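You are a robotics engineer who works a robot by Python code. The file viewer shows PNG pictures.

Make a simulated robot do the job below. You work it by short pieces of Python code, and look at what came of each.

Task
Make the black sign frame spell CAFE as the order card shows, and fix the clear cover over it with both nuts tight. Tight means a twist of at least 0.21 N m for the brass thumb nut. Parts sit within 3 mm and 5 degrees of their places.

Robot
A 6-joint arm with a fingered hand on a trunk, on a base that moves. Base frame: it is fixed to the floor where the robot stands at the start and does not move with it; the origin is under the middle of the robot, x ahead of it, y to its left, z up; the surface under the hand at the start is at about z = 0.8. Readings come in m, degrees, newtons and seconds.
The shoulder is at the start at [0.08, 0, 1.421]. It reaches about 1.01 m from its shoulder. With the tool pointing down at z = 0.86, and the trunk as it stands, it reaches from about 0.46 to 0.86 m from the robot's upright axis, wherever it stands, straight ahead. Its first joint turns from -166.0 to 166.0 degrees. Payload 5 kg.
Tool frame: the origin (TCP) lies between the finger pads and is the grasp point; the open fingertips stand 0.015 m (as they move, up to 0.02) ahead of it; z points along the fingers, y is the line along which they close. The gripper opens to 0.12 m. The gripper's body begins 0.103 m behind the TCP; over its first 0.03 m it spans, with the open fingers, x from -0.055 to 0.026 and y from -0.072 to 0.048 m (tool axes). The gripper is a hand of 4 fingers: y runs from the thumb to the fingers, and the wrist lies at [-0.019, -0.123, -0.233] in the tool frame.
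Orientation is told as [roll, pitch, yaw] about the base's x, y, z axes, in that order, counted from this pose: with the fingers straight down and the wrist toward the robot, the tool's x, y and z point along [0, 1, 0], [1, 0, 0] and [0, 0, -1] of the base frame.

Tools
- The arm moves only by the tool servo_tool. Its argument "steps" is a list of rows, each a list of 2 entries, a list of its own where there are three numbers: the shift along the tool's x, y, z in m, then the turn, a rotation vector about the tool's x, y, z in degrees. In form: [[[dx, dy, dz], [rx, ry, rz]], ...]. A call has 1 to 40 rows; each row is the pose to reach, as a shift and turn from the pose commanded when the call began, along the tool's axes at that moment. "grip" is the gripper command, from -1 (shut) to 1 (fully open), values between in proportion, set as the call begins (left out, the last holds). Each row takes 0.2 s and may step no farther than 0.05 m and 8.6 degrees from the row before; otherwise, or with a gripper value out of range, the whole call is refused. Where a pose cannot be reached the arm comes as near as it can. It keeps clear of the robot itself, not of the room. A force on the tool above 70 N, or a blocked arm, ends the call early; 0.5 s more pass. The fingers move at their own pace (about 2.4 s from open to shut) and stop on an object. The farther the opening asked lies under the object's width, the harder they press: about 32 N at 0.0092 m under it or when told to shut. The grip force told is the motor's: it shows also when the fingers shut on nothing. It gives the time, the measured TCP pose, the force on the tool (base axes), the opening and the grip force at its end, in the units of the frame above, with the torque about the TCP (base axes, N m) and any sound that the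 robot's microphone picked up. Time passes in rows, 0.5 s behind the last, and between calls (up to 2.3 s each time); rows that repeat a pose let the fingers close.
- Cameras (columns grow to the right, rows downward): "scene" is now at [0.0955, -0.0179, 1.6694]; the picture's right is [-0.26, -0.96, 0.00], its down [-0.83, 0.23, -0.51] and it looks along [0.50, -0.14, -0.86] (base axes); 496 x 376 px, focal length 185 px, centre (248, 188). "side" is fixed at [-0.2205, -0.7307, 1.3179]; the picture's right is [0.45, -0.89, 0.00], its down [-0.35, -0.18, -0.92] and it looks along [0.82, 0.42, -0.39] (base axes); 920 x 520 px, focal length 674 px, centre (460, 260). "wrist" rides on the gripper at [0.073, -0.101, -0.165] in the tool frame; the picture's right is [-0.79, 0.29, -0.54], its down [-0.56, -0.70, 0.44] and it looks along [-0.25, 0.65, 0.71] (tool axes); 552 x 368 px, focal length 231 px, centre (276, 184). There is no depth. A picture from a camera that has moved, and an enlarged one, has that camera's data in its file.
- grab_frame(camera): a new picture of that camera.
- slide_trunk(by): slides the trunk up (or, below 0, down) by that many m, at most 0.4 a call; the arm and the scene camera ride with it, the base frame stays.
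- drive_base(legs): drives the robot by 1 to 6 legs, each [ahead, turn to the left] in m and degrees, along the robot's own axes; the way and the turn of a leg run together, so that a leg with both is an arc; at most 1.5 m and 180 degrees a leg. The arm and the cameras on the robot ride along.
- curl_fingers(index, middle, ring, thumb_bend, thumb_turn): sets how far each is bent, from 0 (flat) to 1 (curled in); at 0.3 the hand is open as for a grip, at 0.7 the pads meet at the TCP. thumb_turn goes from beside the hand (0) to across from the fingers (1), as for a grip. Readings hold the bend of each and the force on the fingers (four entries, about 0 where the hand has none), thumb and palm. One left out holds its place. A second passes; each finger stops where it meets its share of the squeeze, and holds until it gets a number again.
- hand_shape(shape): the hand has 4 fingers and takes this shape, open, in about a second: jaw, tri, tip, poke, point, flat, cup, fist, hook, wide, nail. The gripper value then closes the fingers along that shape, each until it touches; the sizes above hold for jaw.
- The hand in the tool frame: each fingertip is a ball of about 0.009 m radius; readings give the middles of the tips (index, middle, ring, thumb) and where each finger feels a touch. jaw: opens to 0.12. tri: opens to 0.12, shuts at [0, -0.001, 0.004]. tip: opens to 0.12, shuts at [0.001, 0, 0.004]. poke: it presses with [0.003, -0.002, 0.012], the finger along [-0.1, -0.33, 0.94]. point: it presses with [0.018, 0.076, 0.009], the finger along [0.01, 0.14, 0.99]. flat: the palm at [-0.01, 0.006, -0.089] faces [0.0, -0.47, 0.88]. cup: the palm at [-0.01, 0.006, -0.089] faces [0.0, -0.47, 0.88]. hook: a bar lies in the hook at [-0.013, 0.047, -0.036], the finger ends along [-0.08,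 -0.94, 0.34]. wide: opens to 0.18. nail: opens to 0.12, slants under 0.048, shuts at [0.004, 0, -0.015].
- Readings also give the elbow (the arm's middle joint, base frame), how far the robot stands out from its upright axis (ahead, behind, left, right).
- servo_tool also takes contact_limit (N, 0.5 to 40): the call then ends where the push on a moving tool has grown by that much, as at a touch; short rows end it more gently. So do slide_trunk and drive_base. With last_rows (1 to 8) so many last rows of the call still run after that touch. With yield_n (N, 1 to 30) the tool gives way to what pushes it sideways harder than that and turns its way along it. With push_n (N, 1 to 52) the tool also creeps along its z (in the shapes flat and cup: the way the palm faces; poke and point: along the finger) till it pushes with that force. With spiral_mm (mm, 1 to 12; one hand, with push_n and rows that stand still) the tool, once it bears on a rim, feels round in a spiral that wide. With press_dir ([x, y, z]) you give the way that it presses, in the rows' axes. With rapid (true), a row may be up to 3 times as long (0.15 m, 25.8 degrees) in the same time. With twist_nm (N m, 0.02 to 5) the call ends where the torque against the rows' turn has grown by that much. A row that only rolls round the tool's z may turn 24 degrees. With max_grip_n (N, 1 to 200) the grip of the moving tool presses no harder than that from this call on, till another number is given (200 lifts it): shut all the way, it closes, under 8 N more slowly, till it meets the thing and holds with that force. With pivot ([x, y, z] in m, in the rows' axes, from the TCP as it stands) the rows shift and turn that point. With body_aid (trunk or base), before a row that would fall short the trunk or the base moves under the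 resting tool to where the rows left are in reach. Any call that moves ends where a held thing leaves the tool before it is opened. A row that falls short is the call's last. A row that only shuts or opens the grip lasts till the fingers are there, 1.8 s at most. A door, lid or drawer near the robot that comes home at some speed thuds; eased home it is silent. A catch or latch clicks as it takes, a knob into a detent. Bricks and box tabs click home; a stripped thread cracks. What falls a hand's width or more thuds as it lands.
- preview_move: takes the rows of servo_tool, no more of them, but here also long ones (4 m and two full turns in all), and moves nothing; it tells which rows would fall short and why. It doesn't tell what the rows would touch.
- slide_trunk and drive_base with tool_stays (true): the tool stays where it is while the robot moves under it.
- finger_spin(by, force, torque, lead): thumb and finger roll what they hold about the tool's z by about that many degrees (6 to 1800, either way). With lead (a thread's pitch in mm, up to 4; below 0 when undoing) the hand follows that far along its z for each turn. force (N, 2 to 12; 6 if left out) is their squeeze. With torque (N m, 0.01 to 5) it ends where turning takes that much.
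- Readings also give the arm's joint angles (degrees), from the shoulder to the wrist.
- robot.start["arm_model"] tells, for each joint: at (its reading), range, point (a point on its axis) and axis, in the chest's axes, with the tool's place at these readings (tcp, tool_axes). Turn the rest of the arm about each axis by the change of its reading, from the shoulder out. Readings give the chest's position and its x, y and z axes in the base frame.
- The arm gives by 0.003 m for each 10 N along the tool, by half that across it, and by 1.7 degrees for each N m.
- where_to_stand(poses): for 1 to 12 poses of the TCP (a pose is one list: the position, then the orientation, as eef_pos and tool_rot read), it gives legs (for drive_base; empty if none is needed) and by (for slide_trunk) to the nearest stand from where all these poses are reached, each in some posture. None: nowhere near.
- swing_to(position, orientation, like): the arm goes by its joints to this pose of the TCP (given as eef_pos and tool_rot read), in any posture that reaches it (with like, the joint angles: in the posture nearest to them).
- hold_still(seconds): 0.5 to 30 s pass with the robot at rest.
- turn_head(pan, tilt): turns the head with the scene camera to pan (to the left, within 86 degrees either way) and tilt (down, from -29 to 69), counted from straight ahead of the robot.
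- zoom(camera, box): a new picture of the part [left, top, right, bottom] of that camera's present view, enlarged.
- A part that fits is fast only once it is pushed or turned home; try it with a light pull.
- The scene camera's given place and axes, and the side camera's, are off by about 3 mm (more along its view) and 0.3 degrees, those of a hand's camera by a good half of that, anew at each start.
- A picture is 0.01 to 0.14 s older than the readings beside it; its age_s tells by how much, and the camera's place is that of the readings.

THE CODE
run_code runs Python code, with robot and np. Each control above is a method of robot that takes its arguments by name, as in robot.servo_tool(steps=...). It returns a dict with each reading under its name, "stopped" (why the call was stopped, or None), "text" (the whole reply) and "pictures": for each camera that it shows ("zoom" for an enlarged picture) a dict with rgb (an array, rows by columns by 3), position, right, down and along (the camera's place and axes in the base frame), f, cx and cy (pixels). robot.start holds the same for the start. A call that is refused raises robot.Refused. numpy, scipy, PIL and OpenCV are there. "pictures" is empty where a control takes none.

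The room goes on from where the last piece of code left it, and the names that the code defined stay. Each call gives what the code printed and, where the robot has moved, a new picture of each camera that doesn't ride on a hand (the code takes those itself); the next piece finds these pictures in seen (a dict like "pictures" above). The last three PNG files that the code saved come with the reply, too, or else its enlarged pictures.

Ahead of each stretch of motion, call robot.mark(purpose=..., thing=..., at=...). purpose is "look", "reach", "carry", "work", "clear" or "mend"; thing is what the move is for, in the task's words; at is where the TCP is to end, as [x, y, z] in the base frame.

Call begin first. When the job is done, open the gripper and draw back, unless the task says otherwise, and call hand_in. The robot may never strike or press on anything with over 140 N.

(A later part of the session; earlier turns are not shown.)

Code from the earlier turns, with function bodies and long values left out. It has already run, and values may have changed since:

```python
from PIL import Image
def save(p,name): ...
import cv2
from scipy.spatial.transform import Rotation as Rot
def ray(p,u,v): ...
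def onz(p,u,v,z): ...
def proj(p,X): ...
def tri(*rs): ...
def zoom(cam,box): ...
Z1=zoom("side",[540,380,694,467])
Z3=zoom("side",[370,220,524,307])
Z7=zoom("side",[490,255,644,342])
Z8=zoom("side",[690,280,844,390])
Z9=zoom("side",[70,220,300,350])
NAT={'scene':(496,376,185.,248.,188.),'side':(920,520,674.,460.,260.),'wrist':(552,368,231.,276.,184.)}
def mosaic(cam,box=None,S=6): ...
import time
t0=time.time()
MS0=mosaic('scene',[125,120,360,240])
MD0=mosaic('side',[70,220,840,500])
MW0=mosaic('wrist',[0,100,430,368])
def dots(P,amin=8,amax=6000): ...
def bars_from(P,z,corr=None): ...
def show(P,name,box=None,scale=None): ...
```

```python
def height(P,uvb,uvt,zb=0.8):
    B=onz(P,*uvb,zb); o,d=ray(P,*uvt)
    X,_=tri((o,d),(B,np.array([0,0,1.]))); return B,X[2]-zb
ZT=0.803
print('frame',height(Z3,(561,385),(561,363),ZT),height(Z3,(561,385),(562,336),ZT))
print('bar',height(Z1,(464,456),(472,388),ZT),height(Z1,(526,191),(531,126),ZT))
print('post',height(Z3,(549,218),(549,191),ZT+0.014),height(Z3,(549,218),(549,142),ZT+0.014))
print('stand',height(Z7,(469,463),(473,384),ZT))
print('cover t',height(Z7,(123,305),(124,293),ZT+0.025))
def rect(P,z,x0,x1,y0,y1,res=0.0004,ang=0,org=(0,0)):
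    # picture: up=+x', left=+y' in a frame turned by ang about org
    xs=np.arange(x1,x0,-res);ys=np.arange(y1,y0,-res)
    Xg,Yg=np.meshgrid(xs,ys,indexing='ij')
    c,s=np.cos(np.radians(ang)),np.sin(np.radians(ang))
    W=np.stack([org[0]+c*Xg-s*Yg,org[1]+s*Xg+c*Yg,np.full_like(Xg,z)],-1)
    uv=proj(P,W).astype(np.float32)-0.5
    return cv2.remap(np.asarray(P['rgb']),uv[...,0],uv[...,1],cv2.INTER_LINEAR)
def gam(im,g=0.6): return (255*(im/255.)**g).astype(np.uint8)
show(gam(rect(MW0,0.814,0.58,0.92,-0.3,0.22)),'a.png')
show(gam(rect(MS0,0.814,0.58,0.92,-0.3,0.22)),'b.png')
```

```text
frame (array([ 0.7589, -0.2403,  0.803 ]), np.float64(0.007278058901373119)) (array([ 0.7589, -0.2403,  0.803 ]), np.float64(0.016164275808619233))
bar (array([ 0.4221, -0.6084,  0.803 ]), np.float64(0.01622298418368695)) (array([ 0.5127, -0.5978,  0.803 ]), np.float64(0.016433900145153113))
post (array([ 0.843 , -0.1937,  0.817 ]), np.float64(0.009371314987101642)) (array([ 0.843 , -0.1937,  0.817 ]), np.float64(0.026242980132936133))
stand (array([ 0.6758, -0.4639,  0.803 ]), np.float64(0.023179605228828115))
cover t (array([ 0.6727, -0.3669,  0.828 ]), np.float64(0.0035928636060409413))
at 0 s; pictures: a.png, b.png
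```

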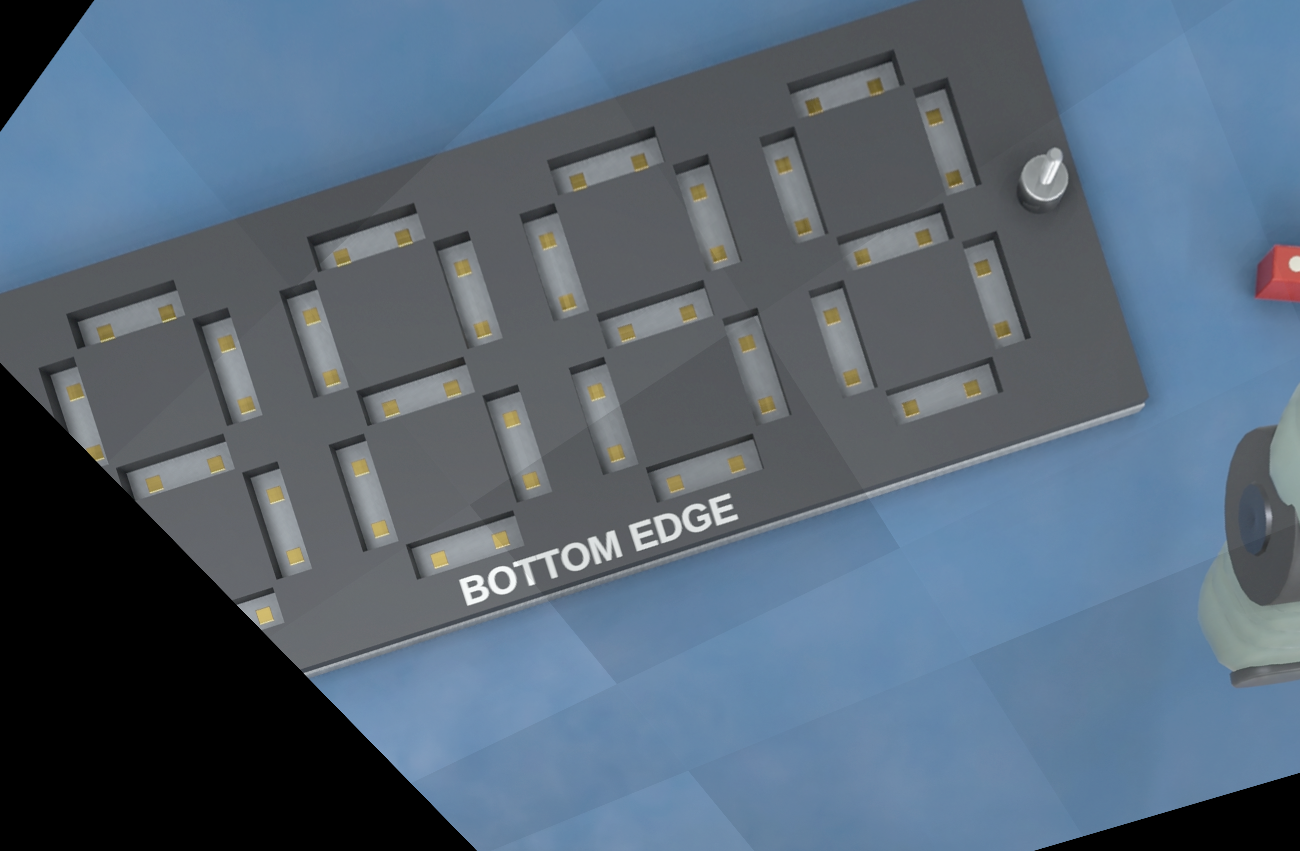

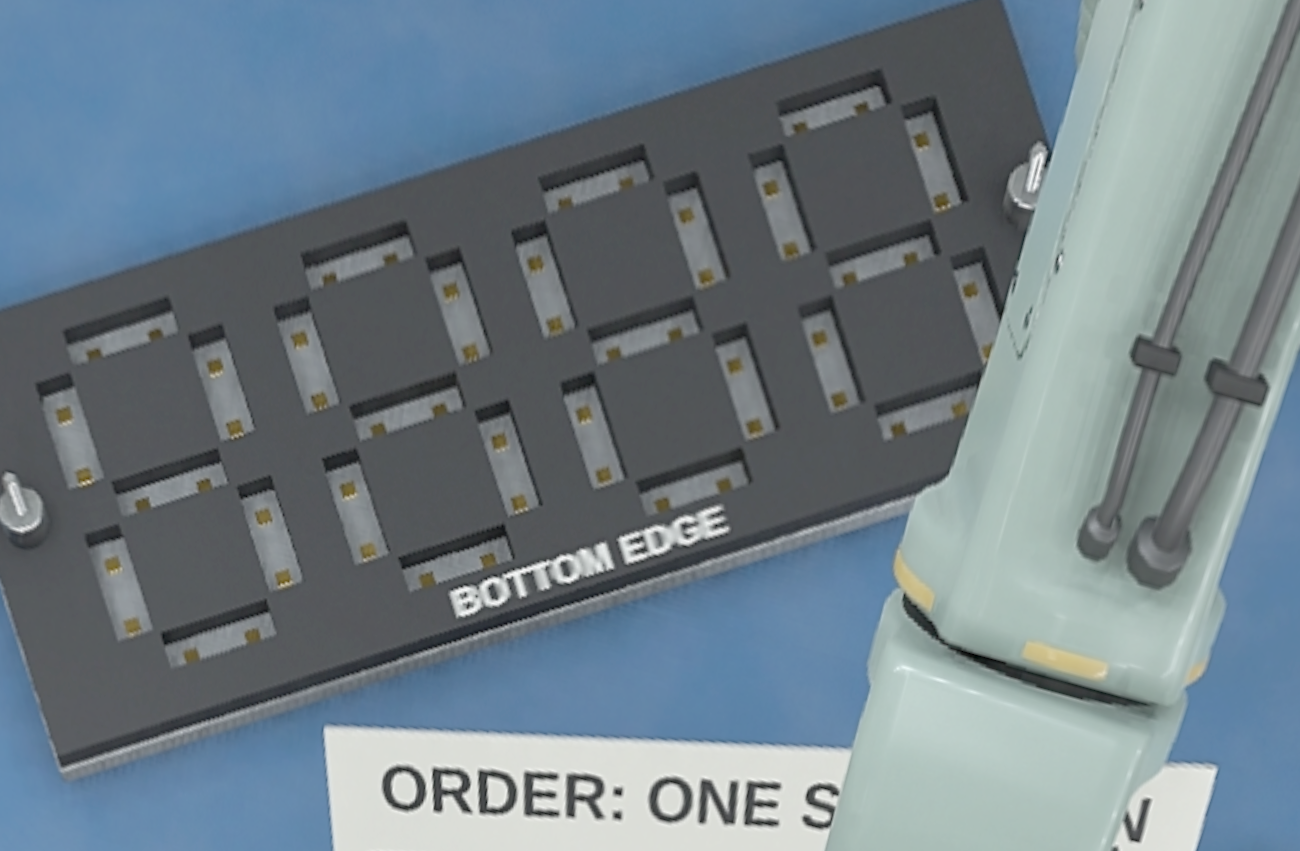

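```python
AM=robot.start['arm_model']
Q0=np.array(AM['at']);AX=np.array(AM['axis'],float);PT=np.array(AM['point'],float);RG=np.array(AM['range'],float)
JI=[0,1,3,4,5,6]
R0=np.array([[0,1,0],[1,0,0],[0,0,-1.]]).T
T0R=Rot.from_matrix(np.array(AM['tool_axes']).T).as_matrix();T0P=np.array(AM['tcp'])
def rodr(a,th):
    a=a/np.linalg.norm(a);K=np.array([[0,-a[2],a[1]],[a[2],0,-a[0]],[-a[1],a[0],0]])
    return np.eye(3)+np.sin(th)*K+(1-np.cos(th))*K@K
def fk(q):
    R=np.eye(3);t=np.zeros(3);pts=[];axs=[]
    for j in JI:
        pts.append(R@PT[j]+t);axs.append(R@AX[j])
        Rj=rodr(AX[j],np.radians(q[j]-Q0[j]));tj=PT[j]-Rj@PT[j]
        t=R@tj+t;R=R@Rj
    return R@T0P+t,R@T0R,np.array(pts),np.array(axs)
def Rtool(yaw,pitch=0,roll=0): return Rot.from_euler('xyz',[roll,pitch,yaw],degrees=True).as_matrix()@R0
def ik(p,R,q=None,base=(0,0,0),cz=1.4204):
    Rb=Rot.from_euler('z',base[2],degrees=True).as_matrix()
    p=Rb.T@(np.array(p)-np.array([base[0],base[1],cz]));R=Rb.T@R
    q=(Q0 if q is None else q).copy().astype(float)
    for it in range(150):
        P_,R_,pts,axs=fk(q)
        e=np.r_[p-P_,0.3*Rot.from_matrix(R@R_.T).as_rotvec()]
        if np.linalg.norm(e)<2e-5: break
        J=np.vstack([np.cross(axs,P_-pts).T,0.3*axs.T])
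        dq=J.T@np.linalg.solve(J@J.T+1e-4*np.eye(6),e)
        m=np.abs(dq).max()
        if m>0.2: dq*=0.2/m
        q[JI]+=np.degrees(dq); q=np.clip(q,RG[:,0],RG[:,1])
    pts=fk(q)[2]@Rb.T+np.array([base[0],base[1],cz])
    return q,np.linalg.norm(e),pts
FA=17.3; FC=np.array([0.7735,0.0105])
def f2w(a,b):  # a up, b left in the sign
    c,s=np.cos(np.radians(FA)),np.sin(np.radians(FA)); return FC+np.array([c*a-s*b,s*a+c*b])
SEG={'a':(0.063,0,0),'g':(0,0,0),'d':(-0.063,0,0),'f':(0.0315,0.032,1),'e':(-0.0315,0.032,1),'b':(0.0315,-0.032,1),'c':(-0.0315,-0.032,1)}
DIG={'C':0.15,'A':0.05,'F':-0.05,'E':-0.15}
NEED={'C':'afed','A':'abcefg','F':'afge','E':'afged'}
BARS=[(b['col'],b['c'][:2]+[0.005,-0.002],b['ang']) for b in sorted(bars_from(MS0,0.817),key=lambda b:b['c'][1])]+[('R',np.array([0.812,-0.305]),-4.2)]
def fmt(q,e,pts): return ('ok ' if e<1e-3 else 'NO ')+str(np.round(q[JI]).astype(int))+' elb %.2f'%pts[2][2]
for base,cz in [((0,0,0),1.42),((0,0,0),1.25),((0.08,0,0),1.32)]:
    print(base,cz)
    for d in NEED:
        for s in NEED[d]:
            a,b,v=SEG[s];p=np.r_[f2w(a,b+DIG[d]),0.83]
            print(d,s,p[:2],*[fmt(*ik(p,Rtool(y),base=base,cz=cz)) for y in ([FA-90,FA+90] if v else [FA])])
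    for c,p,a in BARS: print(c,p,fmt(*ik(np.r_[p,0.816],Rtool(a),base=base,cz=cz)),fmt(*ik(np.r_[p,0.88],Rtool(a),base=base,cz=cz)))
```

```text
-49 -73] elb 1.22 ok [ 50  45  44  31 -67 -58] elb 1.16
R [ 0.4681 -0.4044] ok [ 58  16  82  30 -76 -56] elb 1.04 ok [ 58  17  91  29 -85 -51] elb 1.04
Y [ 0.5313 -0.3873] ok [ 51  20  77  27 -71 -49] elb 1.05 ok [ 51  20  86  26 -80 -44] elb 1.05
Y [ 0.5896 -0.3696] ok [ 45  24  69  26 -67 -47] elb 1.07 ok [ 45  25  79  25 -77 -43] elb 1.07
Y [ 0.5575 -0.2966] ok [ 33   8  93  -2 -64   3] elb 1.02 ok [ 33  10 101  -2 -74   2] elb 1.03
Y [ 0.431  -0.2948] ok [ 54   2 101  30 -80 -54] elb 1.01 ok [ 54   3 110  30 -90 -49] elb 1.02
R [ 0.4295 -0.003 ] ok [  6 -22 122   4 -63  -6] elb 1.03 ok [  6 -20 132   3 -75  -5] elb 1.02
Y [0.5385 0.1281] ok [-18  -4 106 -12 -68  21] elb 1.01 ok [-18  -2 115 -12 -79  18] elb 1.01
R [0.5166 0.2593] ok [-33   1 102 -13 -68  21] elb 1.01 ok [-33   3 110 -12 -78  18] elb 1.02
Y [0.4995 0.3937] ok [-52  15  84 -31 -78  57] elb 1.04 ok [-52  16  93 -30 -87  52] elb 1.04
R [ 0.812 -0.305] NO [ 27  55  13  21 -35 -36] elb 1.22 ok [ 27  59  16  21 -42 -35] elb 1.24
(0, 0, 0) 1.25
C a [0.789  0.1724] ok [-11  39  76   4 -78  -6] elb 0.96
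C f [0.7495 0.1936] ok [ -26   52   50  -38 -105   90] elb 1.03 NO [  -6   70   12   36  -90 -103] elb 1.15
C e [0.6893 0.1749] ok [ -27   41   72  -40 -114   83] elb 0.97 ok [  -5   48   57   39 -110  -90] elb 1.01
C d [0.6687 0.135 ] ok [ -9  22 105   5 -91  -6] elb 0.89
A a [0.8188 0.077 ] ok [ -2  41  71   9 -76 -15] elb 0.97
A b [0.7982 0.0371] ok [-13  51  52 -37 -98  78] elb 1.02 NO [   6   74    5   33  -93 -115] elb 1.18
A c [0.7381 0.0183] ok [ -12   40   74  -39 -106   71] elb 0.96 ok [   7   62   28   35 -105 -110] elb 1.10
A e [0.719  0.0794] ok [ -18   39   75  -40 -109   76] elb 0.96 ok [   3   54   45   37 -110 -100] elb 1.04
A f [0.7792 0.0982] ok [ -18   50   53  -38 -101   82] elb 1.02 NO [   1   72    8   34  -92 -111] elb 1.16
A g [0.7586 0.0582] ok [  0  33  87  10 -84 -15] elb 0.93
F a [ 0.8485 -0.0185] ok [  6  47  60  15 -73 -24] elb 1.00
F f [0.8089 0.0027] ok [-10  52  51 -37 -95  76] elb 1.03 NO [   8   75    4   32  -93 -118] elb 1.18
F g [ 0.7884 -0.0372] ok [  9  38  78  16 -82 -24] elb 0.95
F e [ 0.7488 -0.0161] ok [  -9   40   73  -38 -103   69] elb 0.97 NO [  10   68   16   33 -101 -116] elb 1.14
E a [ 0.8783 -0.114 ] ok [ 14  58  38  20 -65 -35] elb 1.07
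E f [ 0.8387 -0.0928] ok [ -2  57  40 -35 -86  73] elb 1.06 NO [  14   67   22   30 -101 -118] elb 1.13
E g [ 0.8181 -0.1327] ok [ 17  46  62  20 -77 -33] elb 0.99
E e [ 0.7785 -0.1115] ok [  0  44  66 -35 -96  65] elb 0.98 NO [  17   74    7   29  -99 -124] elb 1.17
E d [ 0.758  -0.1514] ok [ 20  38  78  22 -85 -33] elb 0.95
Y [ 0.5022 -0.6788] NO [ 67  73   5  36 -63 -75] elb 1.17 NO [ 67  77   6  35 -68 -72] elb 1.20
R [ 0.6257 -0.6685] NO [ 58  68  17  29 -60 -58] elb 1.13 NO [ 58  72  17  28 -65 -56] elb 1.16
R [ 0.5282 -0.6112] NO [ 63  73   5  36 -79 -98] elb 1.17 NO [ 63  78   5  36 -83 -95] elb 1.20
R [ 0.4373 -0.5893] ok [ 67  37  77  24 -85 -38] elb 0.95 ok [ 67  41  81  23 -92 -34] elb 0.97
R [ 0.8695 -0.5488] NO [ 38  70  11  13 -40 -23] elb 1.15 NO [ 38  75  11  13 -45 -23] elb 1.18
Y [ 0.5558 -0.5294] ok [ 53  37  77  12 -79 -18] elb 0.95 ok [ 53  40  82  12 -87 -16] elb 0.96
Y [ 0.4235 -0.5218] ok [  68   40   71   38 -104  -73] elb 0.96 ok [  68   43   76   40 -110  -68] elb 0.98
Y [ 0.4703 -0.497 ] ok [ 62  31  88  28 -93 -43] elb 0.92 ok [  62   35   92   28 -100  -39] elb 0.94
Y [ 0.6208 -0.4802] ok [ 50  45  61  28 -82 -49] elb 0.99 ok [ 50  48  67  28 -90 -45] elb 1.01
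R [ 0.4681 -0.4044] ok [ 58  22 102  30 -99 -43] elb 0.89 ok [  58   27  106   31 -107  -38] elb 0.91
Y [ 0.5313 -0.3873] ok [ 51  25  98  26 -95 -37] elb 0.90 ok [  51   30  102   26 -103  -33] elb 0.92
Y [ 0.5896 -0.3696] ok [ 45  29  91  24 -91 -36] elb 0.91 ok [ 45  33  95  24 -99 -32] elb 0.93
Y [ 0.5575 -0.2966] ok [ 33  16 113  -1 -91   2] elb 0.87 ok [  33   21  117   -1 -101    2] elb 0.88
Y [ 0.431  -0.2948] ok [  54   10  121   31 -105  -40] elb 0.86 ok [  54   16  126   33 -115  -34] elb 0.87
R [ 0.4295 -0.003 ] ok [  6 -12 145   3 -96  -4] elb 0.84 NO [   6   -3  147    3 -112   -3] elb 0.84
Y [0.5385 0.1281] ok [-18   5 127 -12 -97  14] elb 0.85 ok [ -18   12  132  -12 -108   12] elb 0.86
R [0.5166 0.2593] ok [-33   9 122 -12 -96  15] elb 0.85 ok [ -33   16  127  -12 -106   12] elb 0.87
Y [0.4995 0.3937] ok [ -52   21  104  -30 -101   43] elb 0.88 ok [ -52   26  109  -32 -109   38] elb 0.90
R [ 0.812 -0.305] ok [ 27  52  48  15 -66 -25] elb 1.03 ok [ 27  54  55  14 -75 -23] elb 1.04
(0.08, 0, 0) 1.32
C a [0.789  0.1724] ok [-13  24  89   3 -76  -4] elb 0.96
C f [0.7495 0.1936] ok [ -30   37   67  -38 -109   91] elb 1.02 ok [  -7   43   55   37 -103  -93] elb 1.05
C e [0.6893 0.1749] ok [ -31   28   83  -40 -115   88] elb 0.98 ok [  -6   33   75   39 -111  -88] elb 1.00
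C d [0.6687 0.135 ] ok [-11   8 113   4 -84  -5] elb 0.92
A a [0.8188 0.077 ] ok [ -2  27  85   9 -76 -14] elb 0.97
A b [0.7982 0.0371] ok [ -14   35   71  -38 -101   78] elb 1.01 ok [   6   57   28   34 -100 -112] elb 1.13
A c [0.7381 0.0183] ok [ -14   25   87  -39 -106   74] elb 0.97 ok [   8   42   59   36 -113 -105] elb 1.04
A e [0.719  0.0794] ok [ -21   25   87  -40 -110   79] elb 0.97 ok [   3   37   67   38 -113  -98] elb 1.02
A f [0.7792 0.0982] ok [ -20   35   71  -38 -104   83] elb 1.01 ok [   1   49   44   36 -104 -103] elb 1.08
A g [0.7586 0.0582] ok [  0  18  98  10 -81 -15] elb 0.95
F a [ 0.8485 -0.0185] ok [  7  32  76  15 -74 -24] elb 0.99
F f [0.8089 0.0027] ok [-11  35  70 -37 -98  76] elb 1.01 NO [   9   62   17   33  -96 -117] elb 1.16
F g [ 0.7884 -0.0372] ok [ 10  24  90  16 -80 -25] elb 0.96
F e [ 0.7488 -0.0161] ok [ -10   26   86  -38 -103   71] elb 0.97 ok [  11   45   52   35 -113 -109] elb 1.06
E a [ 0.8783 -0.114 ] ok [ 16  40  62  20 -71 -34] elb 1.03
E f [ 0.8387 -0.0928] ok [ -2  39  64 -35 -91  70] elb 1.03 NO [  16   67   10   30  -95 -125] elb 1.19
E g [ 0.8181 -0.1327] ok [ 19  31  77  21 -78 -35] elb 0.99
E e [ 0.7785 -0.1115] ok [  0  29  81 -35 -96  64] elb 0.98 NO [  18   66    9   29  -97 -128] elb 1.19
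E d [ 0.758  -0.1514] ok [ 23  24  89  23 -84 -37] elb 0.96
Y [ 0.5022 -0.6788] NO [ 72  62  17  36 -67 -79] elb 1.16 NO [ 72  69  12  37 -70 -79] elb 1.21
R [ 0.6257 -0.6685] NO [ 63  60  21  32 -60 -65] elb 1.15 NO [ 63  73   2  35 -56 -70] elb 1.24
R [ 0.5282 -0.6112] NO [  69   63   14   36  -82 -103] elb 1.17 NO [  69   68   14   36  -87 -100] elb 1.20
R [ 0.4373 -0.5893] ok [ 74  30  76  27 -81 -47] elb 0.99 ok [ 74  33  83  27 -90 -43] elb 1.00
R [ 0.8695 -0.5488] NO [ 42  65  11  17 -38 -31] elb 1.18 NO [ 42  70  11  17 -43 -29] elb 1.21
Y [ 0.5558 -0.5294] ok [ 59  27  82  16 -75 -25] elb 0.98 ok [ 59  30  88  15 -84 -23] elb 0.99
Y [ 0.4235 -0.5218] ok [  75   34   71   38 -103  -83] elb 1.00 ok [  75   36   78   40 -110  -77] elb 1.01
Y [ 0.4703 -0.497 ] ok [ 69  23  88  31 -90 -52] elb 0.96 ok [ 69  26  95  31 -98 -47] elb 0.97
Y [ 0.6208 -0.4802] ok [ 56  35  68  31 -82 -56] elb 1.01 ok [ 56  37  75  30 -90 -51] elb 1.02
R [ 0.4681 -0.4044] ok [ 66  14 103  32 -96 -53] elb 0.93 ok [  66   17  109   33 -104  -48] elb 0.94
Y [ 0.5313 -0.3873] ok [ 58  15 100  29 -91 -47] elb 0.94 ok [  58   19  107   29 -100  -42] elb 0.95
Y [ 0.5896 -0.3696] ok [ 51  18  96  27 -88 -44] elb 0.95 ok [ 51  22 102  27 -97 -39] elb 0.96
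Y [ 0.5575 -0.2966] ok [ 40   3 117   3 -83  -4] elb 0.92 ok [ 40   7 123   3 -94  -3] elb 0.92
Y [ 0.431  -0.2948] ok [  65    0  120   34 -101  -53] elb 0.91 ok [  65    4  127   36 -110  -47] elb 0.92
R [ 0.4295 -0.003 ] ok [  9 -32 144   5 -76  -8] elb 0.95 NO [  9 -27 147   5 -90  -7] elb 0.94
Y [0.5385 0.1281] ok [-23 -10 130 -15 -86  21] elb 0.91 ok [-23  -5 138 -15 -98  18] elb 0.91
R [0.5166 0.2593] ok [-41  -4 125 -16 -87  24] elb 0.91 ok [-41   1 132 -16 -98  20] elb 0.91
Y [0.4995 0.3937] ok [-61  11 106 -33 -98  54] elb 0.93 ok [ -61   15  112  -34 -106   48] elb 0.94
R [ 0.812 -0.305] ok [ 31  37  65  17 -69 -28] elb 1.02 ok [ 31  39  73  16 -78 -25] elb 1.03
at 0 s; pictures: none, as the robot has not moved
```

```python
P=MS0
for n,uv,z in [('far R corner',(1184,40),0.8),('far edge L',(5,232),0.8),('near edge',(1405,490),0.8),('near edge',(835,615),0.8),('leg foot',(1125,697),0.0),('foot far',(1100,570),0.03),('card BL',(511,610),0.8),('card BR',(862,540),0.8),
 ('cov1',(880,168),0.827),('cov2',(928,282),0.827),('cov3',(1355,196),0.827),('cov4',(1284,93),0.827),('hole1',(918,220),0.827),('hole2',(1304,146),0.827),('nut1',(1105,90),0.811),('nut2',(1349,443),0.811),('postL',(313,383),0.825),('board',(232,562),0.8),('board',(220,298),0.81),('blackbar',(185,540),0.83)]:
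    print(n,onz(P,*uv,z))
S0=robot.start['pictures']['side']
print('card TL',tri(ray(MS0,462,432),ray(S0,237.5,215.5)),'TR',tri(ray(MS0,850,359),ray(S0,388.5,248)))
print('card foot',onz(S0,403,331,0.8),onz(S0,359,366,0.8))
print('leg',onz(S0,110,390,0),onz(S0,300,440,0),onz(S0,0,470,0))
z=zoom('side',[0,260,460,520]);save(z,'a.png')
z=zoom('scene',[0,200,200,376]);save(z,'b.png')
z=zoom('scene',[296,140,496,376]);save(z,'c.png')
```

```text
far R corner [ 0.9343 -0.7726  0.8   ]
far edge L [0.9912 0.503  0.8   ]
near edge [ 0.3635 -0.6948  0.8   ]
near edge [ 0.3856 -0.1795  0.8   ]
leg foot [ 0.4126 -0.7122  0.    ]
foot far [ 0.6032 -0.7498  0.03  ]
card BL [0.4598 0.0762 0.8   ]
card BR [ 0.4433 -0.2222  0.8   ]
cov1 [ 0.8176 -0.3643  0.827 ]
cov2 [ 0.6687 -0.361   0.827 ]
cov3 [ 0.6575 -0.8091  0.827 ]
cov4 [ 0.8056 -0.8139  0.827 ]
hole1 [ 0.743 -0.378  0.827]
hole2 [ 0.7315 -0.795   0.827 ]
nut1 [ 0.8744 -0.6438  0.811 ]
nut2 [ 0.4141 -0.6645  0.811 ]
postL [0.7087 0.2102 0.825 ]
board [0.5639 0.2959 0.8   ]
board [0.8408 0.2931 0.81  ]
blackbar [0.5779 0.3216 0.83  ]
card TL (array([0.5469, 0.0718, 0.9495]), [0.0016708263844763694, 0.00167082638447627]) TR (array([ 0.5333, -0.2287,  0.9508]), [0.0032514857711379627, 0.0032514857711381296])
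card foot [ 0.5677 -0.2293  0.8   ] [ 0.4516 -0.2267  0.8   ]
leg [0.9752 1.225  0.    ] [1.0578 0.4697 0.    ] [0.5588 1.1519 0.    ]
at 0 s; pictures: a.png, b.png, c.png
```

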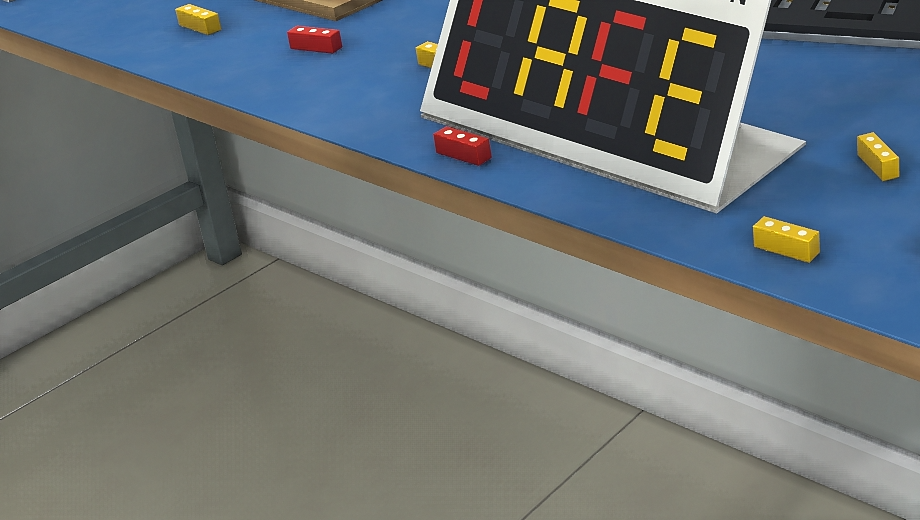

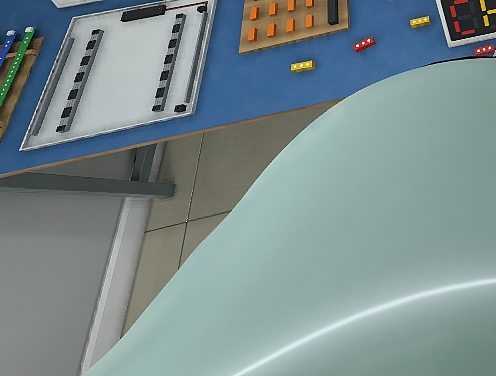

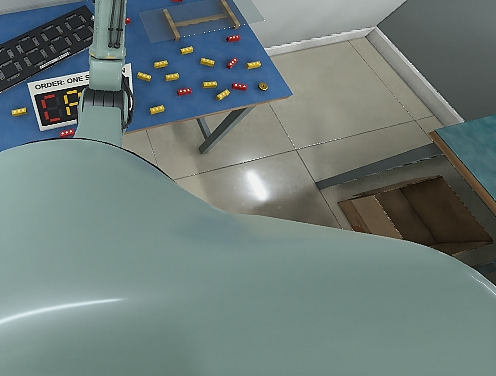

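```python
CTL=np.array([0.547,0.074,0.951]);CTR=np.array([0.534,-0.229,0.951])
def segd(a,b,c,d):
    t=np.linspace(0,1,25)[:,None];A=a+(b-a)*t;B=c+(d-c)*t
    return np.sqrt(((A[:,None]-B[None])**2).sum(-1)).min()
def fmt(q,e,pts): return ('ok' if e<1e-3 else 'NO')+' j2 %d j4 %d j6 %d c%.2f'%(q[1],q[3],q[5],segd(pts[2],pts[4],CTL,CTR))
st=[((0,0,0),1.42),((0,0,0),1.36),((0,0,0),1.32),((0.1,-0.25,0),1.36),((0.14,-0.25,0),1.40)]
for d in NEED:
    for s in NEED[d]:
        a,b,v=SEG[s];p=np.r_[f2w(a,b+DIG[d]),0.825]
        print(d,s,' | '.join(fmt(*ik(p,Rtool(FA-90*v),base=base,cz=cz)) for base,cz in st))
for c,p,a in BARS+[('N',np.array([0.88,-0.646]),-20),('N',np.array([0.42,-0.666]),-30),('P',f2w(0,0.209),20),('P',f2w(0,-0.209),0),('cov',np.array([0.742,-0.588]),-1.5)]:
    print(c,np.round(p,2),' | '.join(fmt(*ik(np.r_[p,0.816],Rtool(a),base=base,cz=cz)) for base,cz in st))
```

```text
C a ok j2 36 j4 50 j6 -50 c0.13 | ok j2 35 j4 62 j6 -61 c0.11 | ok j2 35 j4 68 j6 -67 c0.09 | ok j2 37 j4 59 j6 -61 c0.11 | ok j2 31 j4 62 j6 -59 c0.11
C f NO j2 54 j4 16 j6 -78 c0.24 | ok j2 57 j4 19 j6 -84 c0.23 | ok j2 52 j4 36 j6 -94 c0.20 | NO j2 65 j4 6 j6 -89 c0.21 | NO j2 59 j4 11 j6 -88 c0.21
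C e ok j2 39 j4 44 j6 -91 c0.21 | ok j2 38 j4 57 j6 -100 c0.19 | ok j2 38 j4 63 j6 -105 c0.17 | NO j2 59 j4 15 j6 -95 c0.19 | NO j2 53 j4 20 j6 -96 c0.19
C d ok j2 14 j4 85 j6 -63 c0.11 | ok j2 16 j4 93 j6 -73 c0.10 | ok j2 17 j4 98 j6 -79 c0.10 | ok j2 18 j4 89 j6 -74 c0.10 | ok j2 13 j4 90 j6 -70 c0.10
A a ok j2 40 j4 42 j6 -47 c0.14 | ok j2 38 j4 56 j6 -59 c0.11 | ok j2 39 j4 62 j6 -65 c0.09 | ok j2 32 j4 67 j6 -63 c0.10 | ok j2 26 j4 70 j6 -61 c0.10
A b NO j2 59 j4 4 j6 -65 c0.20 | ok j2 53 j4 28 j6 -80 c0.16 | ok j2 50 j4 40 j6 -87 c0.13 | NO j2 60 j4 11 j6 -86 c0.19 | ok j2 48 j4 30 j6 -92 c0.17
A c ok j2 37 j4 47 j6 -83 c0.14 | ok j2 36 j4 59 j6 -92 c0.11 | ok j2 37 j4 65 j6 -97 c0.09 | ok j2 39 j4 55 j6 -105 c0.11 | ok j2 33 j4 58 j6 -105 c0.12
A e ok j2 37 j4 48 j6 -87 c0.15 | ok j2 36 j4 60 j6 -96 c0.13 | ok j2 36 j4 66 j6 -101 c0.12 | ok j2 44 j4 44 j6 -104 c0.13 | ok j2 39 j4 48 j6 -104 c0.13
A f NO j2 57 j4 9 j6 -71 c0.21 | ok j2 52 j4 30 j6 -84 c0.17 | ok j2 49 j4 41 j6 -91 c0.15 | NO j2 64 j4 4 j6 -85 c0.19 | NO j2 58 j4 10 j6 -86 c0.20
A g ok j2 28 j4 64 j6 -57 c0.11 | ok j2 28 j4 74 j6 -67 c0.09 | ok j2 29 j4 79 j6 -73 c0.08 | ok j2 22 j4 83 j6 -69 c0.08 | ok j2 17 j4 85 j6 -66 c0.09
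F a NO j2 54 j4 13 j6 -36 c0.19 | ok j2 46 j4 41 j6 -54 c0.14 | ok j2 45 j4 49 j6 -61 c0.11 | ok j2 31 j4 69 j6 -63 c0.09 | ok j2 24 j4 73 j6 -61 c0.10
F f NO j2 60 j4 2 j6 -63 c0.20 | ok j2 55 j4 23 j6 -76 c0.17 | ok j2 51 j4 37 j6 -85 c0.13 | ok j2 53 j4 27 j6 -91 c0.17 | ok j2 44 j4 38 j6 -94 c0.16
F g ok j2 35 j4 52 j6 -55 c0.13 | ok j2 34 j4 64 j6 -65 c0.10 | ok j2 35 j4 69 j6 -71 c0.09 | ok j2 21 j4 85 j6 -70 c0.08 | ok j2 15 j4 88 j6 -66 c0.09
F e ok j2 38 j4 45 j6 -80 c0.14 | ok j2 37 j4 58 j6 -89 c0.11 | ok j2 37 j4 64 j6 -94 c0.09 | ok j2 37 j4 59 j6 -104 c0.11 | ok j2 31 j4 62 j6 -104 c0.11
E a NO j2 56 j4 13 j6 -37 c0.19 | NO j2 61 j4 10 j6 -41 c0.19 | NO j2 62 j4 14 j6 -47 c0.18 | ok j2 32 j4 67 j6 -63 c0.09 | ok j2 25 j4 72 j6 -61 c0.10
E f NO j2 56 j4 13 j6 -62 c0.20 | NO j2 59 j4 15 j6 -68 c0.19 | ok j2 63 j4 12 j6 -69 c0.18 | ok j2 46 j4 41 j6 -92 c0.14 | ok j2 38 j4 49 j6 -93 c0.14
E g ok j2 50 j4 22 j6 -45 c0.17 | ok j2 44 j4 44 j6 -59 c0.13 | ok j2 44 j4 52 j6 -66 c0.11 | ok j2 22 j4 83 j6 -69 c0.08 | ok j2 16 j4 86 j6 -66 c0.09
E e ok j2 45 j4 33 j6 -70 c0.16 | ok j2 42 j4 49 j6 -81 c0.12 | ok j2 42 j4 56 j6 -86 c0.10 | ok j2 33 j4 65 j6 -101 c0.10 | ok j2 27 j4 69 j6 -101 c0.11
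E d ok j2 34 j4 53 j6 -59 c0.12 | ok j2 34 j4 64 j6 -69 c0.10 | ok j2 34 j4 69 j6 -75 c0.09 | ok j2 14 j4 96 j6 -74 c0.08 | ok j2 7 j4 98 j6 -69 c0.09
Y [ 0.5  -0.68] NO j2 62 j4 2 j6 -47 c0.41 | NO j2 65 j4 2 j6 -53 c0.41 | NO j2 68 j4 3 j6 -56 c0.40 | ok j2 15 j4 92 j6 -89 c0.33 | ok j2 12 j4 89 j6 -86 c0.31
R [ 0.63 -0.67] NO j2 56 j4 15 j6 -46 c0.35 | NO j2 60 j4 16 j6 -51 c0.33 | NO j2 63 j4 16 j6 -54 c0.33 | ok j2 22 j4 82 j6 -78 c0.30 | ok j2 18 j4 81 j6 -75 c0.28
R [ 0.53 -0.61] NO j2 61 j4 4 j6 -66 c0.39 | NO j2 65 j4 4 j6 -71 c0.38 | NO j2 68 j4 5 j6 -74 c0.38 | ok j2 18 j4 88 j6 -102 c0.32 | ok j2 15 j4 86 j6 -100 c0.30
R [ 0.44 -0.59] ok j2 35 j4 50 j6 -59 c0.35 | ok j2 34 j4 62 j6 -69 c0.34 | ok j2 34 j4 68 j6 -75 c0.33 | ok j2 -4 j4 117 j6 -83 c0.33 | ok j2 -7 j4 114 j6 -80 c0.31
R [ 0.87 -0.55] NO j2 59 j4 10 j6 -27 c0.23 | NO j2 63 j4 10 j6 -32 c0.22 | NO j2 65 j4 10 j6 -34 c0.21 | ok j2 39 j4 53 j6 -56 c0.21 | ok j2 33 j4 58 j6 -54 c0.21
Y [ 0.56 -0.53] ok j2 34 j4 52 j6 -52 c0.25 | ok j2 33 j4 63 j6 -62 c0.24 | ok j2 34 j4 69 j6 -68 c0.24 | ok j2 -2 j4 115 j6 -76 c0.26 | ok j2 -8 j4 114 j6 -69 c0.25
Y [ 0.42 -0.52] ok j2 39 j4 42 j6 -81 c0.37 | ok j2 37 j4 56 j6 -90 c0.35 | ok j2 37 j4 62 j6 -95 c0.35 | ok j2 -1 j4 114 j6 -105 c0.34 | ok j2 -5 j4 111 j6 -103 c0.31
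Y [ 0.47 -0.5 ] ok j2 26 j4 65 j6 -69 c0.31 | ok j2 26 j4 75 j6 -78 c0.30 | ok j2 27 j4 80 j6 -83 c0.30 | ok j2 -10 j4 123 j6 -85 c0.31 | ok j2 -14 j4 119 j6 -81 c0.30
Y [ 0.62 -0.48] ok j2 54 j4 11 j6 -48 c0.27 | ok j2 45 j4 42 j6 -66 c0.24 | ok j2 44 j4 51 j6 -72 c0.23 | ok j2 5 j4 106 j6 -82 c0.24 | ok j2 0 j4 105 j6 -78 c0.24
R [ 0.47 -0.4 ] ok j2 16 j4 81 j6 -76 c0.28 | ok j2 17 j4 90 j6 -84 c0.27 | ok j2 18 j4 95 j6 -90 c0.27 | ok j2 -19 j4 130 j6 -82 c0.28 | ok j2 -24 j4 126 j6 -78 c0.28
Y [ 0.53 -0.39] ok j2 19 j4 76 j6 -71 c0.23 | ok j2 20 j4 85 j6 -79 c0.22 | ok j2 21 j4 90 j6 -85 c0.22 | ok j2 -13 j4 125 j6 -79 c0.23 | ok j2 -19 j4 123 j6 -73 c0.23
Y [ 0.59 -0.37] ok j2 24 j4 69 j6 -67 c0.19 | ok j2 24 j4 78 j6 -76 c0.18 | ok j2 25 j4 83 j6 -81 c0.18 | ok j2 -7 j4 120 j6 -78 c0.19 | ok j2 -13 j4 119 j6 -72 c0.19
Y [ 0.56 -0.3 ] ok j2 8 j4 92 j6 -63 c0.13 | ok j2 9 j4 100 j6 -73 c0.13 | ok j2 11 j4 105 j6 -80 c0.13 | ok j2 -14 j4 126 j6 -82 c0.13 | ok j2 -21 j4 124 j6 -74 c0.13
Y [ 0.43 -0.29] ok j2 1 j4 100 j6 -80 c0.26 | ok j2 3 j4 109 j6 -89 c0.26 | ok j2 5 j4 114 j6 -94 c0.26 | ok j2 -33 j4 138 j6 -71 c0.26 | ok j2 -39 j4 134 j6 -65 c0.26
R [ 0.43 -0.  ] ok j2 -21 j4 121 j6 -63 c0.26 | ok j2 -20 j4 130 j6 -73 c0.26 | ok j2 -18 j4 136 j6 -81 c0.26 | ok j2 -15 j4 127 j6 -91 c0.26 | ok j2 -18 j4 123 j6 -89 c0.26
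Y [0.54 0.13] ok j2 -3 j4 106 j6 -67 c0.17 | ok j2 -1 j4 114 j6 -77 c0.17 | ok j2 0 j4 119 j6 -84 c0.17 | ok j2 8 j4 102 j6 -89 c0.17 | ok j2 4 j4 100 j6 -86 c0.17
R [0.52 0.26] ok j2 0 j4 101 j6 -67 c0.22 | ok j2 2 j4 109 j6 -77 c0.22 | ok j2 4 j4 114 j6 -83 c0.22 | ok j2 19 j4 86 j6 -81 c0.21 | ok j2 16 j4 84 j6 -79 c0.21
Y [0.5  0.39] ok j2 14 j4 83 j6 -77 c0.34 | ok j2 15 j4 92 j6 -86 c0.33 | ok j2 17 j4 97 j6 -91 c0.33 | ok j2 47 j4 38 j6 -78 c0.29 | ok j2 47 j4 32 j6 -75 c0.29
R [ 0.81 -0.3 ] NO j2 55 j4 13 j6 -34 c0.17 | NO j2 60 j4 11 j6 -39 c0.16 | ok j2 52 j4 34 j6 -53 c0.13 | ok j2 19 j4 86 j6 -69 c0.10 | ok j2 13 j4 89 j6 -65 c0.10
N [ 0.88 -0.65] NO j2 60 j4 10 j6 -27 c0.26 | NO j2 64 j4 10 j6 -30 c0.25 | NO j2 66 j4 10 j6 -33 c0.24 | NO j2 58 j4 15 j6 -38 c0.32 | ok j2 48 j4 29 j6 -42 c0.30
N [ 0.42 -0.67] NO j2 53 j4 15 j6 -44 c0.41 | ok j2 46 j4 39 j6 -59 c0.38 | ok j2 45 j4 48 j6 -66 c0.37 | ok j2 3 j4 108 j6 -83 c0.34 | ok j2 0 j4 105 j6 -79 c0.31
P [0.71 0.21] ok j2 24 j4 69 j6 -57 c0.12 | ok j2 24 j4 79 j6 -66 c0.10 | ok j2 25 j4 84 j6 -72 c0.10 | ok j2 30 j4 69 j6 -65 c0.09 | ok j2 25 j4 70 j6 -63 c0.10
P [ 0.84 -0.19] NO j2 54 j4 14 j6 -33 c0.17 | ok j2 48 j4 35 j6 -49 c0.13 | ok j2 47 j4 45 j6 -57 c0.11 | ok j2 23 j4 81 j6 -67 c0.07 | ok j2 16 j4 84 j6 -64 c0.08
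cov [ 0.74 -0.59] NO j2 58 j4 11 j6 -38 c0.28 | NO j2 62 j4 10 j6 -44 c0.27 | NO j2 65 j4 10 j6 -47 c0.26 | ok j2 27 j4 74 j6 -72 c0.25 | ok j2 22 j4 75 j6 -70 c0.24
at 0 s; pictures: none, as the robot has not moved
```

```python
from scipy.spatial.transform import Slerp
LOG=[]
def rd_R(r): return Rtool(r['tool_rot'][2],r['tool_rot'][1],r['tool_rot'][0])
class S: pass
S.p=np.array(robot.start['eef_pos'])*0.5+0.5*(T0P+np.array(robot.start['chest position'])); S.R=Rtool(0); S.r=robot.start; S.base=(0,0,0)
def brief(r):
    print('t',r['time_s'],'pos',r['eef_pos'],'rot',r['tool_rot'],'F',r['force'],'T',r['torque'],'w',r['gripper_width'],'gf',r['grip_force'],'stop',r['stopped'], 'err_mm',np.round((np.array(r['eef_pos'])-S.p)*1e3,1),'cz',r['chest position'][2])
def rows_of(poses):
    return [[list(map(float,S.R.T@(p-S.p))),list(map(float,np.degrees(Rot.from_matrix(S.R.T@R).as_rotvec())))] for p,R in poses]
def send(poses,quiet=False,**kw):
    r=robot.servo_tool(steps=rows_of(poses),**kw)
    if r['stopped']: S.p=np.array(r['eef_pos']);S.R=rd_R(r)
    else: S.p,S.R=np.array(poses[-1][0],float),poses[-1][1]
    S.r=r; LOG.append((S.p.copy(),S.R.copy(),{k:v for k,v in r.items() if k!='pictures'}))
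    if not quiet: brief(r)
    return r
def plan(wps,R1=None,vmax=0.045,wmax=8.0,rad=0.04,rot=(0.0,1.0),acc=0.018,p0=None,R00=None):
    """rounded polyline from the commanded pose through wps; the turn to R1 runs over the fraction rot of the way"""
    p0=S.p if p0 is None else p0; Ra=S.R if R00 is None else R00
    R1=Ra if R1 is None else R1
    W=[np.array(p0,float)]+[np.array(w,float) for w in wps]
    pts=[W[0]]
    for i in range(1,len(W)-1):
        a,b,c=W[i-1],W[i],W[i+1];la,lc=np.linalg.norm(a-b),np.linalg.norm(c-b)
        ra=min(rad,la*(0.75 if i==1 else 0.5));rc=min(rad,lc*(0.75 if i==len(W)-2 else 0.5))
        A=b+(a-b)/max(la,1e-9)*ra;C=b+(c-b)/max(lc,1e-9)*rc
        pts+=[(1-t)**2*A+2*t*(1-t)*b+t*t*C for t in np.linspace(0,1,12)]
    pts.append(W[-1]);pts=np.array(pts)
    s=np.r_[0,np.cumsum(np.linalg.norm(np.diff(pts,axis=0),axis=1))];L=s[-1]
    u=np.linspace(0,1,400)
    PP=np.stack([np.interp(u*L,s,pts[:,k]) for k in range(3)],1) if L>1e-9 else np.tile(pts[0],(400,1))
    rv=Rot.from_matrix(R1@Ra.T).as_rotvec();A=np.degrees(np.linalg.norm(rv))
    w=np.clip((u-rot[0])/(rot[1]-rot[0]),0,1)
    c=np.r_[0,np.cumsum(np.maximum(np.full(399,L/399/vmax),np.diff(w)*A/wmax))]+1e-9*u  # rows at full speed
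    T=c[-1];a=acc/vmax
    n=1
    while True:
        v=np.minimum(1,np.minimum(a*np.arange(1,n+1),0.6*a*np.arange(n,0,-1)))
        if v.sum()>=T: break
        n+=1
    cc=np.cumsum(v)/v.sum()*T;uu=np.interp(cc,c,u)
    return [(np.array([np.interp(x,u,PP[:,k]) for k in range(3)]),Rot.from_rotvec(rv*np.interp(x,u,w)).as_matrix()@Ra) for x in uu]
def check(poses):
    q=np.array(S.r['joint angles'],float);cz=S.r['chest position'][2];worst=0;cl=9;j6=0;j4=999
    for p,R in poses:
        q,e,pts=ik(p,R,q,base=S.base,cz=cz);worst=max(worst,e);cl=min(cl,segd(pts[2],pts[4],CTL,CTR));j6=min(j6,q[5]);j4=min(j4,q[3])
    print('rows',len(poses),'ik err %.4f forearm-card %.3f j6min %d j4min %d'%(worst,cl,j6,j4)); return worst<1e-3
def G(w): return w/0.06-1
robot.mark(purpose="reach",thing="yellow bar",at=[0.531,-0.387,0.87])
r=robot.hand_shape(shape='tip'); print(r['text'])
r=robot.slide_trunk(by=-0.07); S.p=S.p+[0,0,-0.07]; S.r=r; brief(r)
poses=plan([[0.56,-0.387,1.03],[0.531,-0.387,0.87]],Rtool(-4.3),rad=0.12); check(poses)
print(robot.preview_move(steps=rows_of(poses))['text'])
print(np.array([p for p,R in poses]))
save(zoom('side',[320,0,520,200]),'a.png')
```

```text
time_s: 0.9
eef_pos: [0.6959, -0.1598, 1.1128]
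tool_rot: [-0.1, 0.1, 0.0]
force: [-0.4, -0.2, -0.4]
torque: [0.01, -0.02, 0.02]
gripper_width: 0.1161
grip_force: 0.1
shape: tip
bend: [0.32, 0.9, 0.94, 0.3, 0.97]
finger forces: [0.0, 0.1, 0.1, 0.0, 0.0, 0.0]
fingertips: [[0.0001, 0.0642, 0.0052], [-0.0119, -0.0041, -0.0495], [-0.0326, -0.009, -0.0624], [0.0006, -0.0703, 0.0018]]
joint angles: [19.8, 36.3, 0.0, 102.6, 12.1, -103.3, -13.3]
elbow: [0.3369, -0.0925, 1.1163]
trunk travel left (down, up): [-0.7, 0.14]
robot x, y, heading: [-0.0013, -0.0019, -0.1]
stands out: [0.773, 0.296, 0.338, 0.338]
chest position: [-0.0005, 0.0012, 1.4204]
chest axes: [[1.0, 0.0, 0.0], [0.0, 1.0, 0.0001], [0.0, -0.0001, 1.0]]
head pan, tilt: [-15.3, 59.1]
t 2.3 pos [0.6969, -0.1588, 1.0442] rot [-0.1, 0.1, 0.0] F [-1.1, 0.5, -0.4] T [-0.01, -0.01, 0.01] w 0.1161 gf 0.0 stop None err_mm [ 0.8 -0.1  1.4] cz 1.3505
rows 12 ik err 0.0000 forearm-card 0.212 j6min -106 j4min 93
every row is in reach
fingertips at the last pose, as now bent (base frame): [[0.595, -0.392, 0.866], [0.526, -0.399, 0.927], [0.52, -0.419, 0.936], [0.462, -0.382, 0.869]]
[[ 0.6878 -0.1726  1.042 ]
 [ 0.6711 -0.2005  1.0404]
 [ 0.6503 -0.2354  1.0385]
 [ 0.6295 -0.2703  1.0365]
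 [ 0.6086 -0.305   1.033 ]
 [ 0.5875 -0.3375  1.0213]
 [ 0.5677 -0.364   0.9981]
 [ 0.5521 -0.3802  0.9646]
 [ 0.5418 -0.3864  0.9275]
 [ 0.5362 -0.387   0.8988]
 [ 0.5327 -0.387   0.8796]
 [ 0.531  -0.387   0.87  ]]
at 2 s; pictures: scene, side, a.png
```

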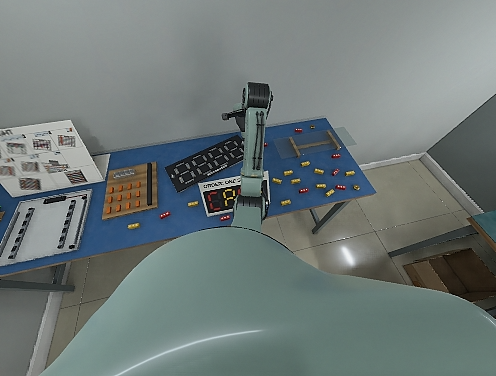

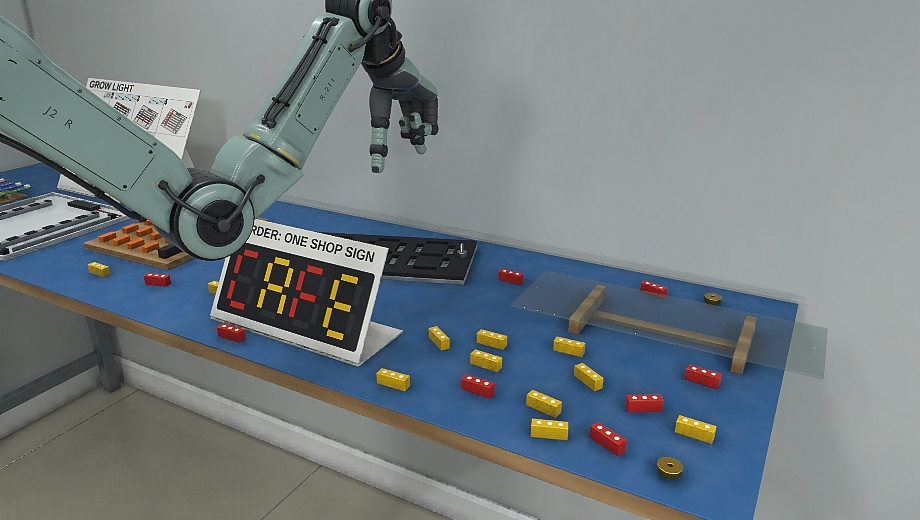

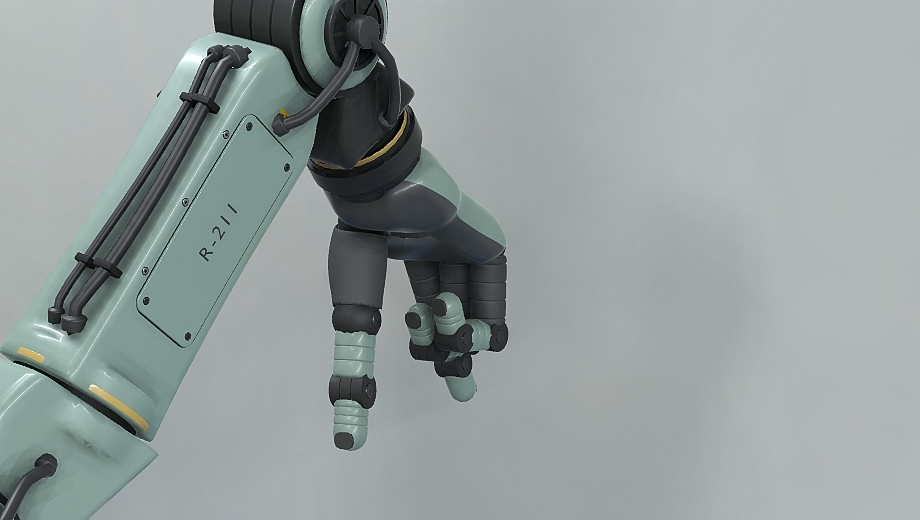

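```python
S.p=np.array([0.6965,-0.1592,1.0434])
poses=plan([[0.56,-0.387,1.03],[0.531,-0.387,0.86]],Rtool(-4.3),rad=0.12)
r=send(poses,grip=G(0.030),max_grip_n=8); print(r['text'])
W1=robot.grab_frame(camera='wrist')['pictures']['wrist']; save(W1,'a.png')
save(zoom('side',[400,150,660,400]),'b.png')
```

```text
t 5.1 pos [0.5305, -0.3864, 0.8599] rot [-0.1, 0.1, -4.3] F [0.7, 0.2, 0.6] T [-0.04, -0.02, 0.01] w 0.0311 gf 0.0 stop None err_mm [-0.5  0.6 -0.1] cz 1.3506
time_s: 5.1
eef_pos: [0.5305, -0.3864, 0.8599]
tool_rot: [-0.1, 0.1, -4.3]
force: [0.7, 0.2, 0.6]
torque: [-0.04, -0.02, 0.01]
gripper_width: 0.0311
grip_force: 0.0
shape: tip
bend: [0.59, 0.93, 0.95, 0.6, 1.0]
finger forces: [0.0, 0.0, 0.0, 0.0, 0.0, 0.0]
fingertips: [[0.0008, 0.0241, 0.0053], [-0.0111, -0.0048, -0.0561], [-0.0326, -0.0081, -0.0647], [0.0002, -0.0251, 0.0032]]
joint angles: [50.5, 22.0, 0.0, 92.4, 25.7, -87.3, -41.2]
elbow: [0.1976, -0.1464, 0.9868]
joints allow a turn about the tool's z of: [130.0, -100.0]
trunk travel left (down, up): [-0.63, 0.21]
robot x, y, heading: [-0.0013, -0.0019, -0.1]
stands out: [0.587, 0.296, 0.338, 0.456]
chest position: [-0.0001, 0.0003, 1.3506]
chest axes: [[1.0, 0.0, -0.0002], [0.0, 1.0, 0.0], [0.0002, 0.0, 1.0]]
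head pan, tilt: [-15.3, 59.1]
at 5 s; pictures: scene, side, a.png, b.png
```

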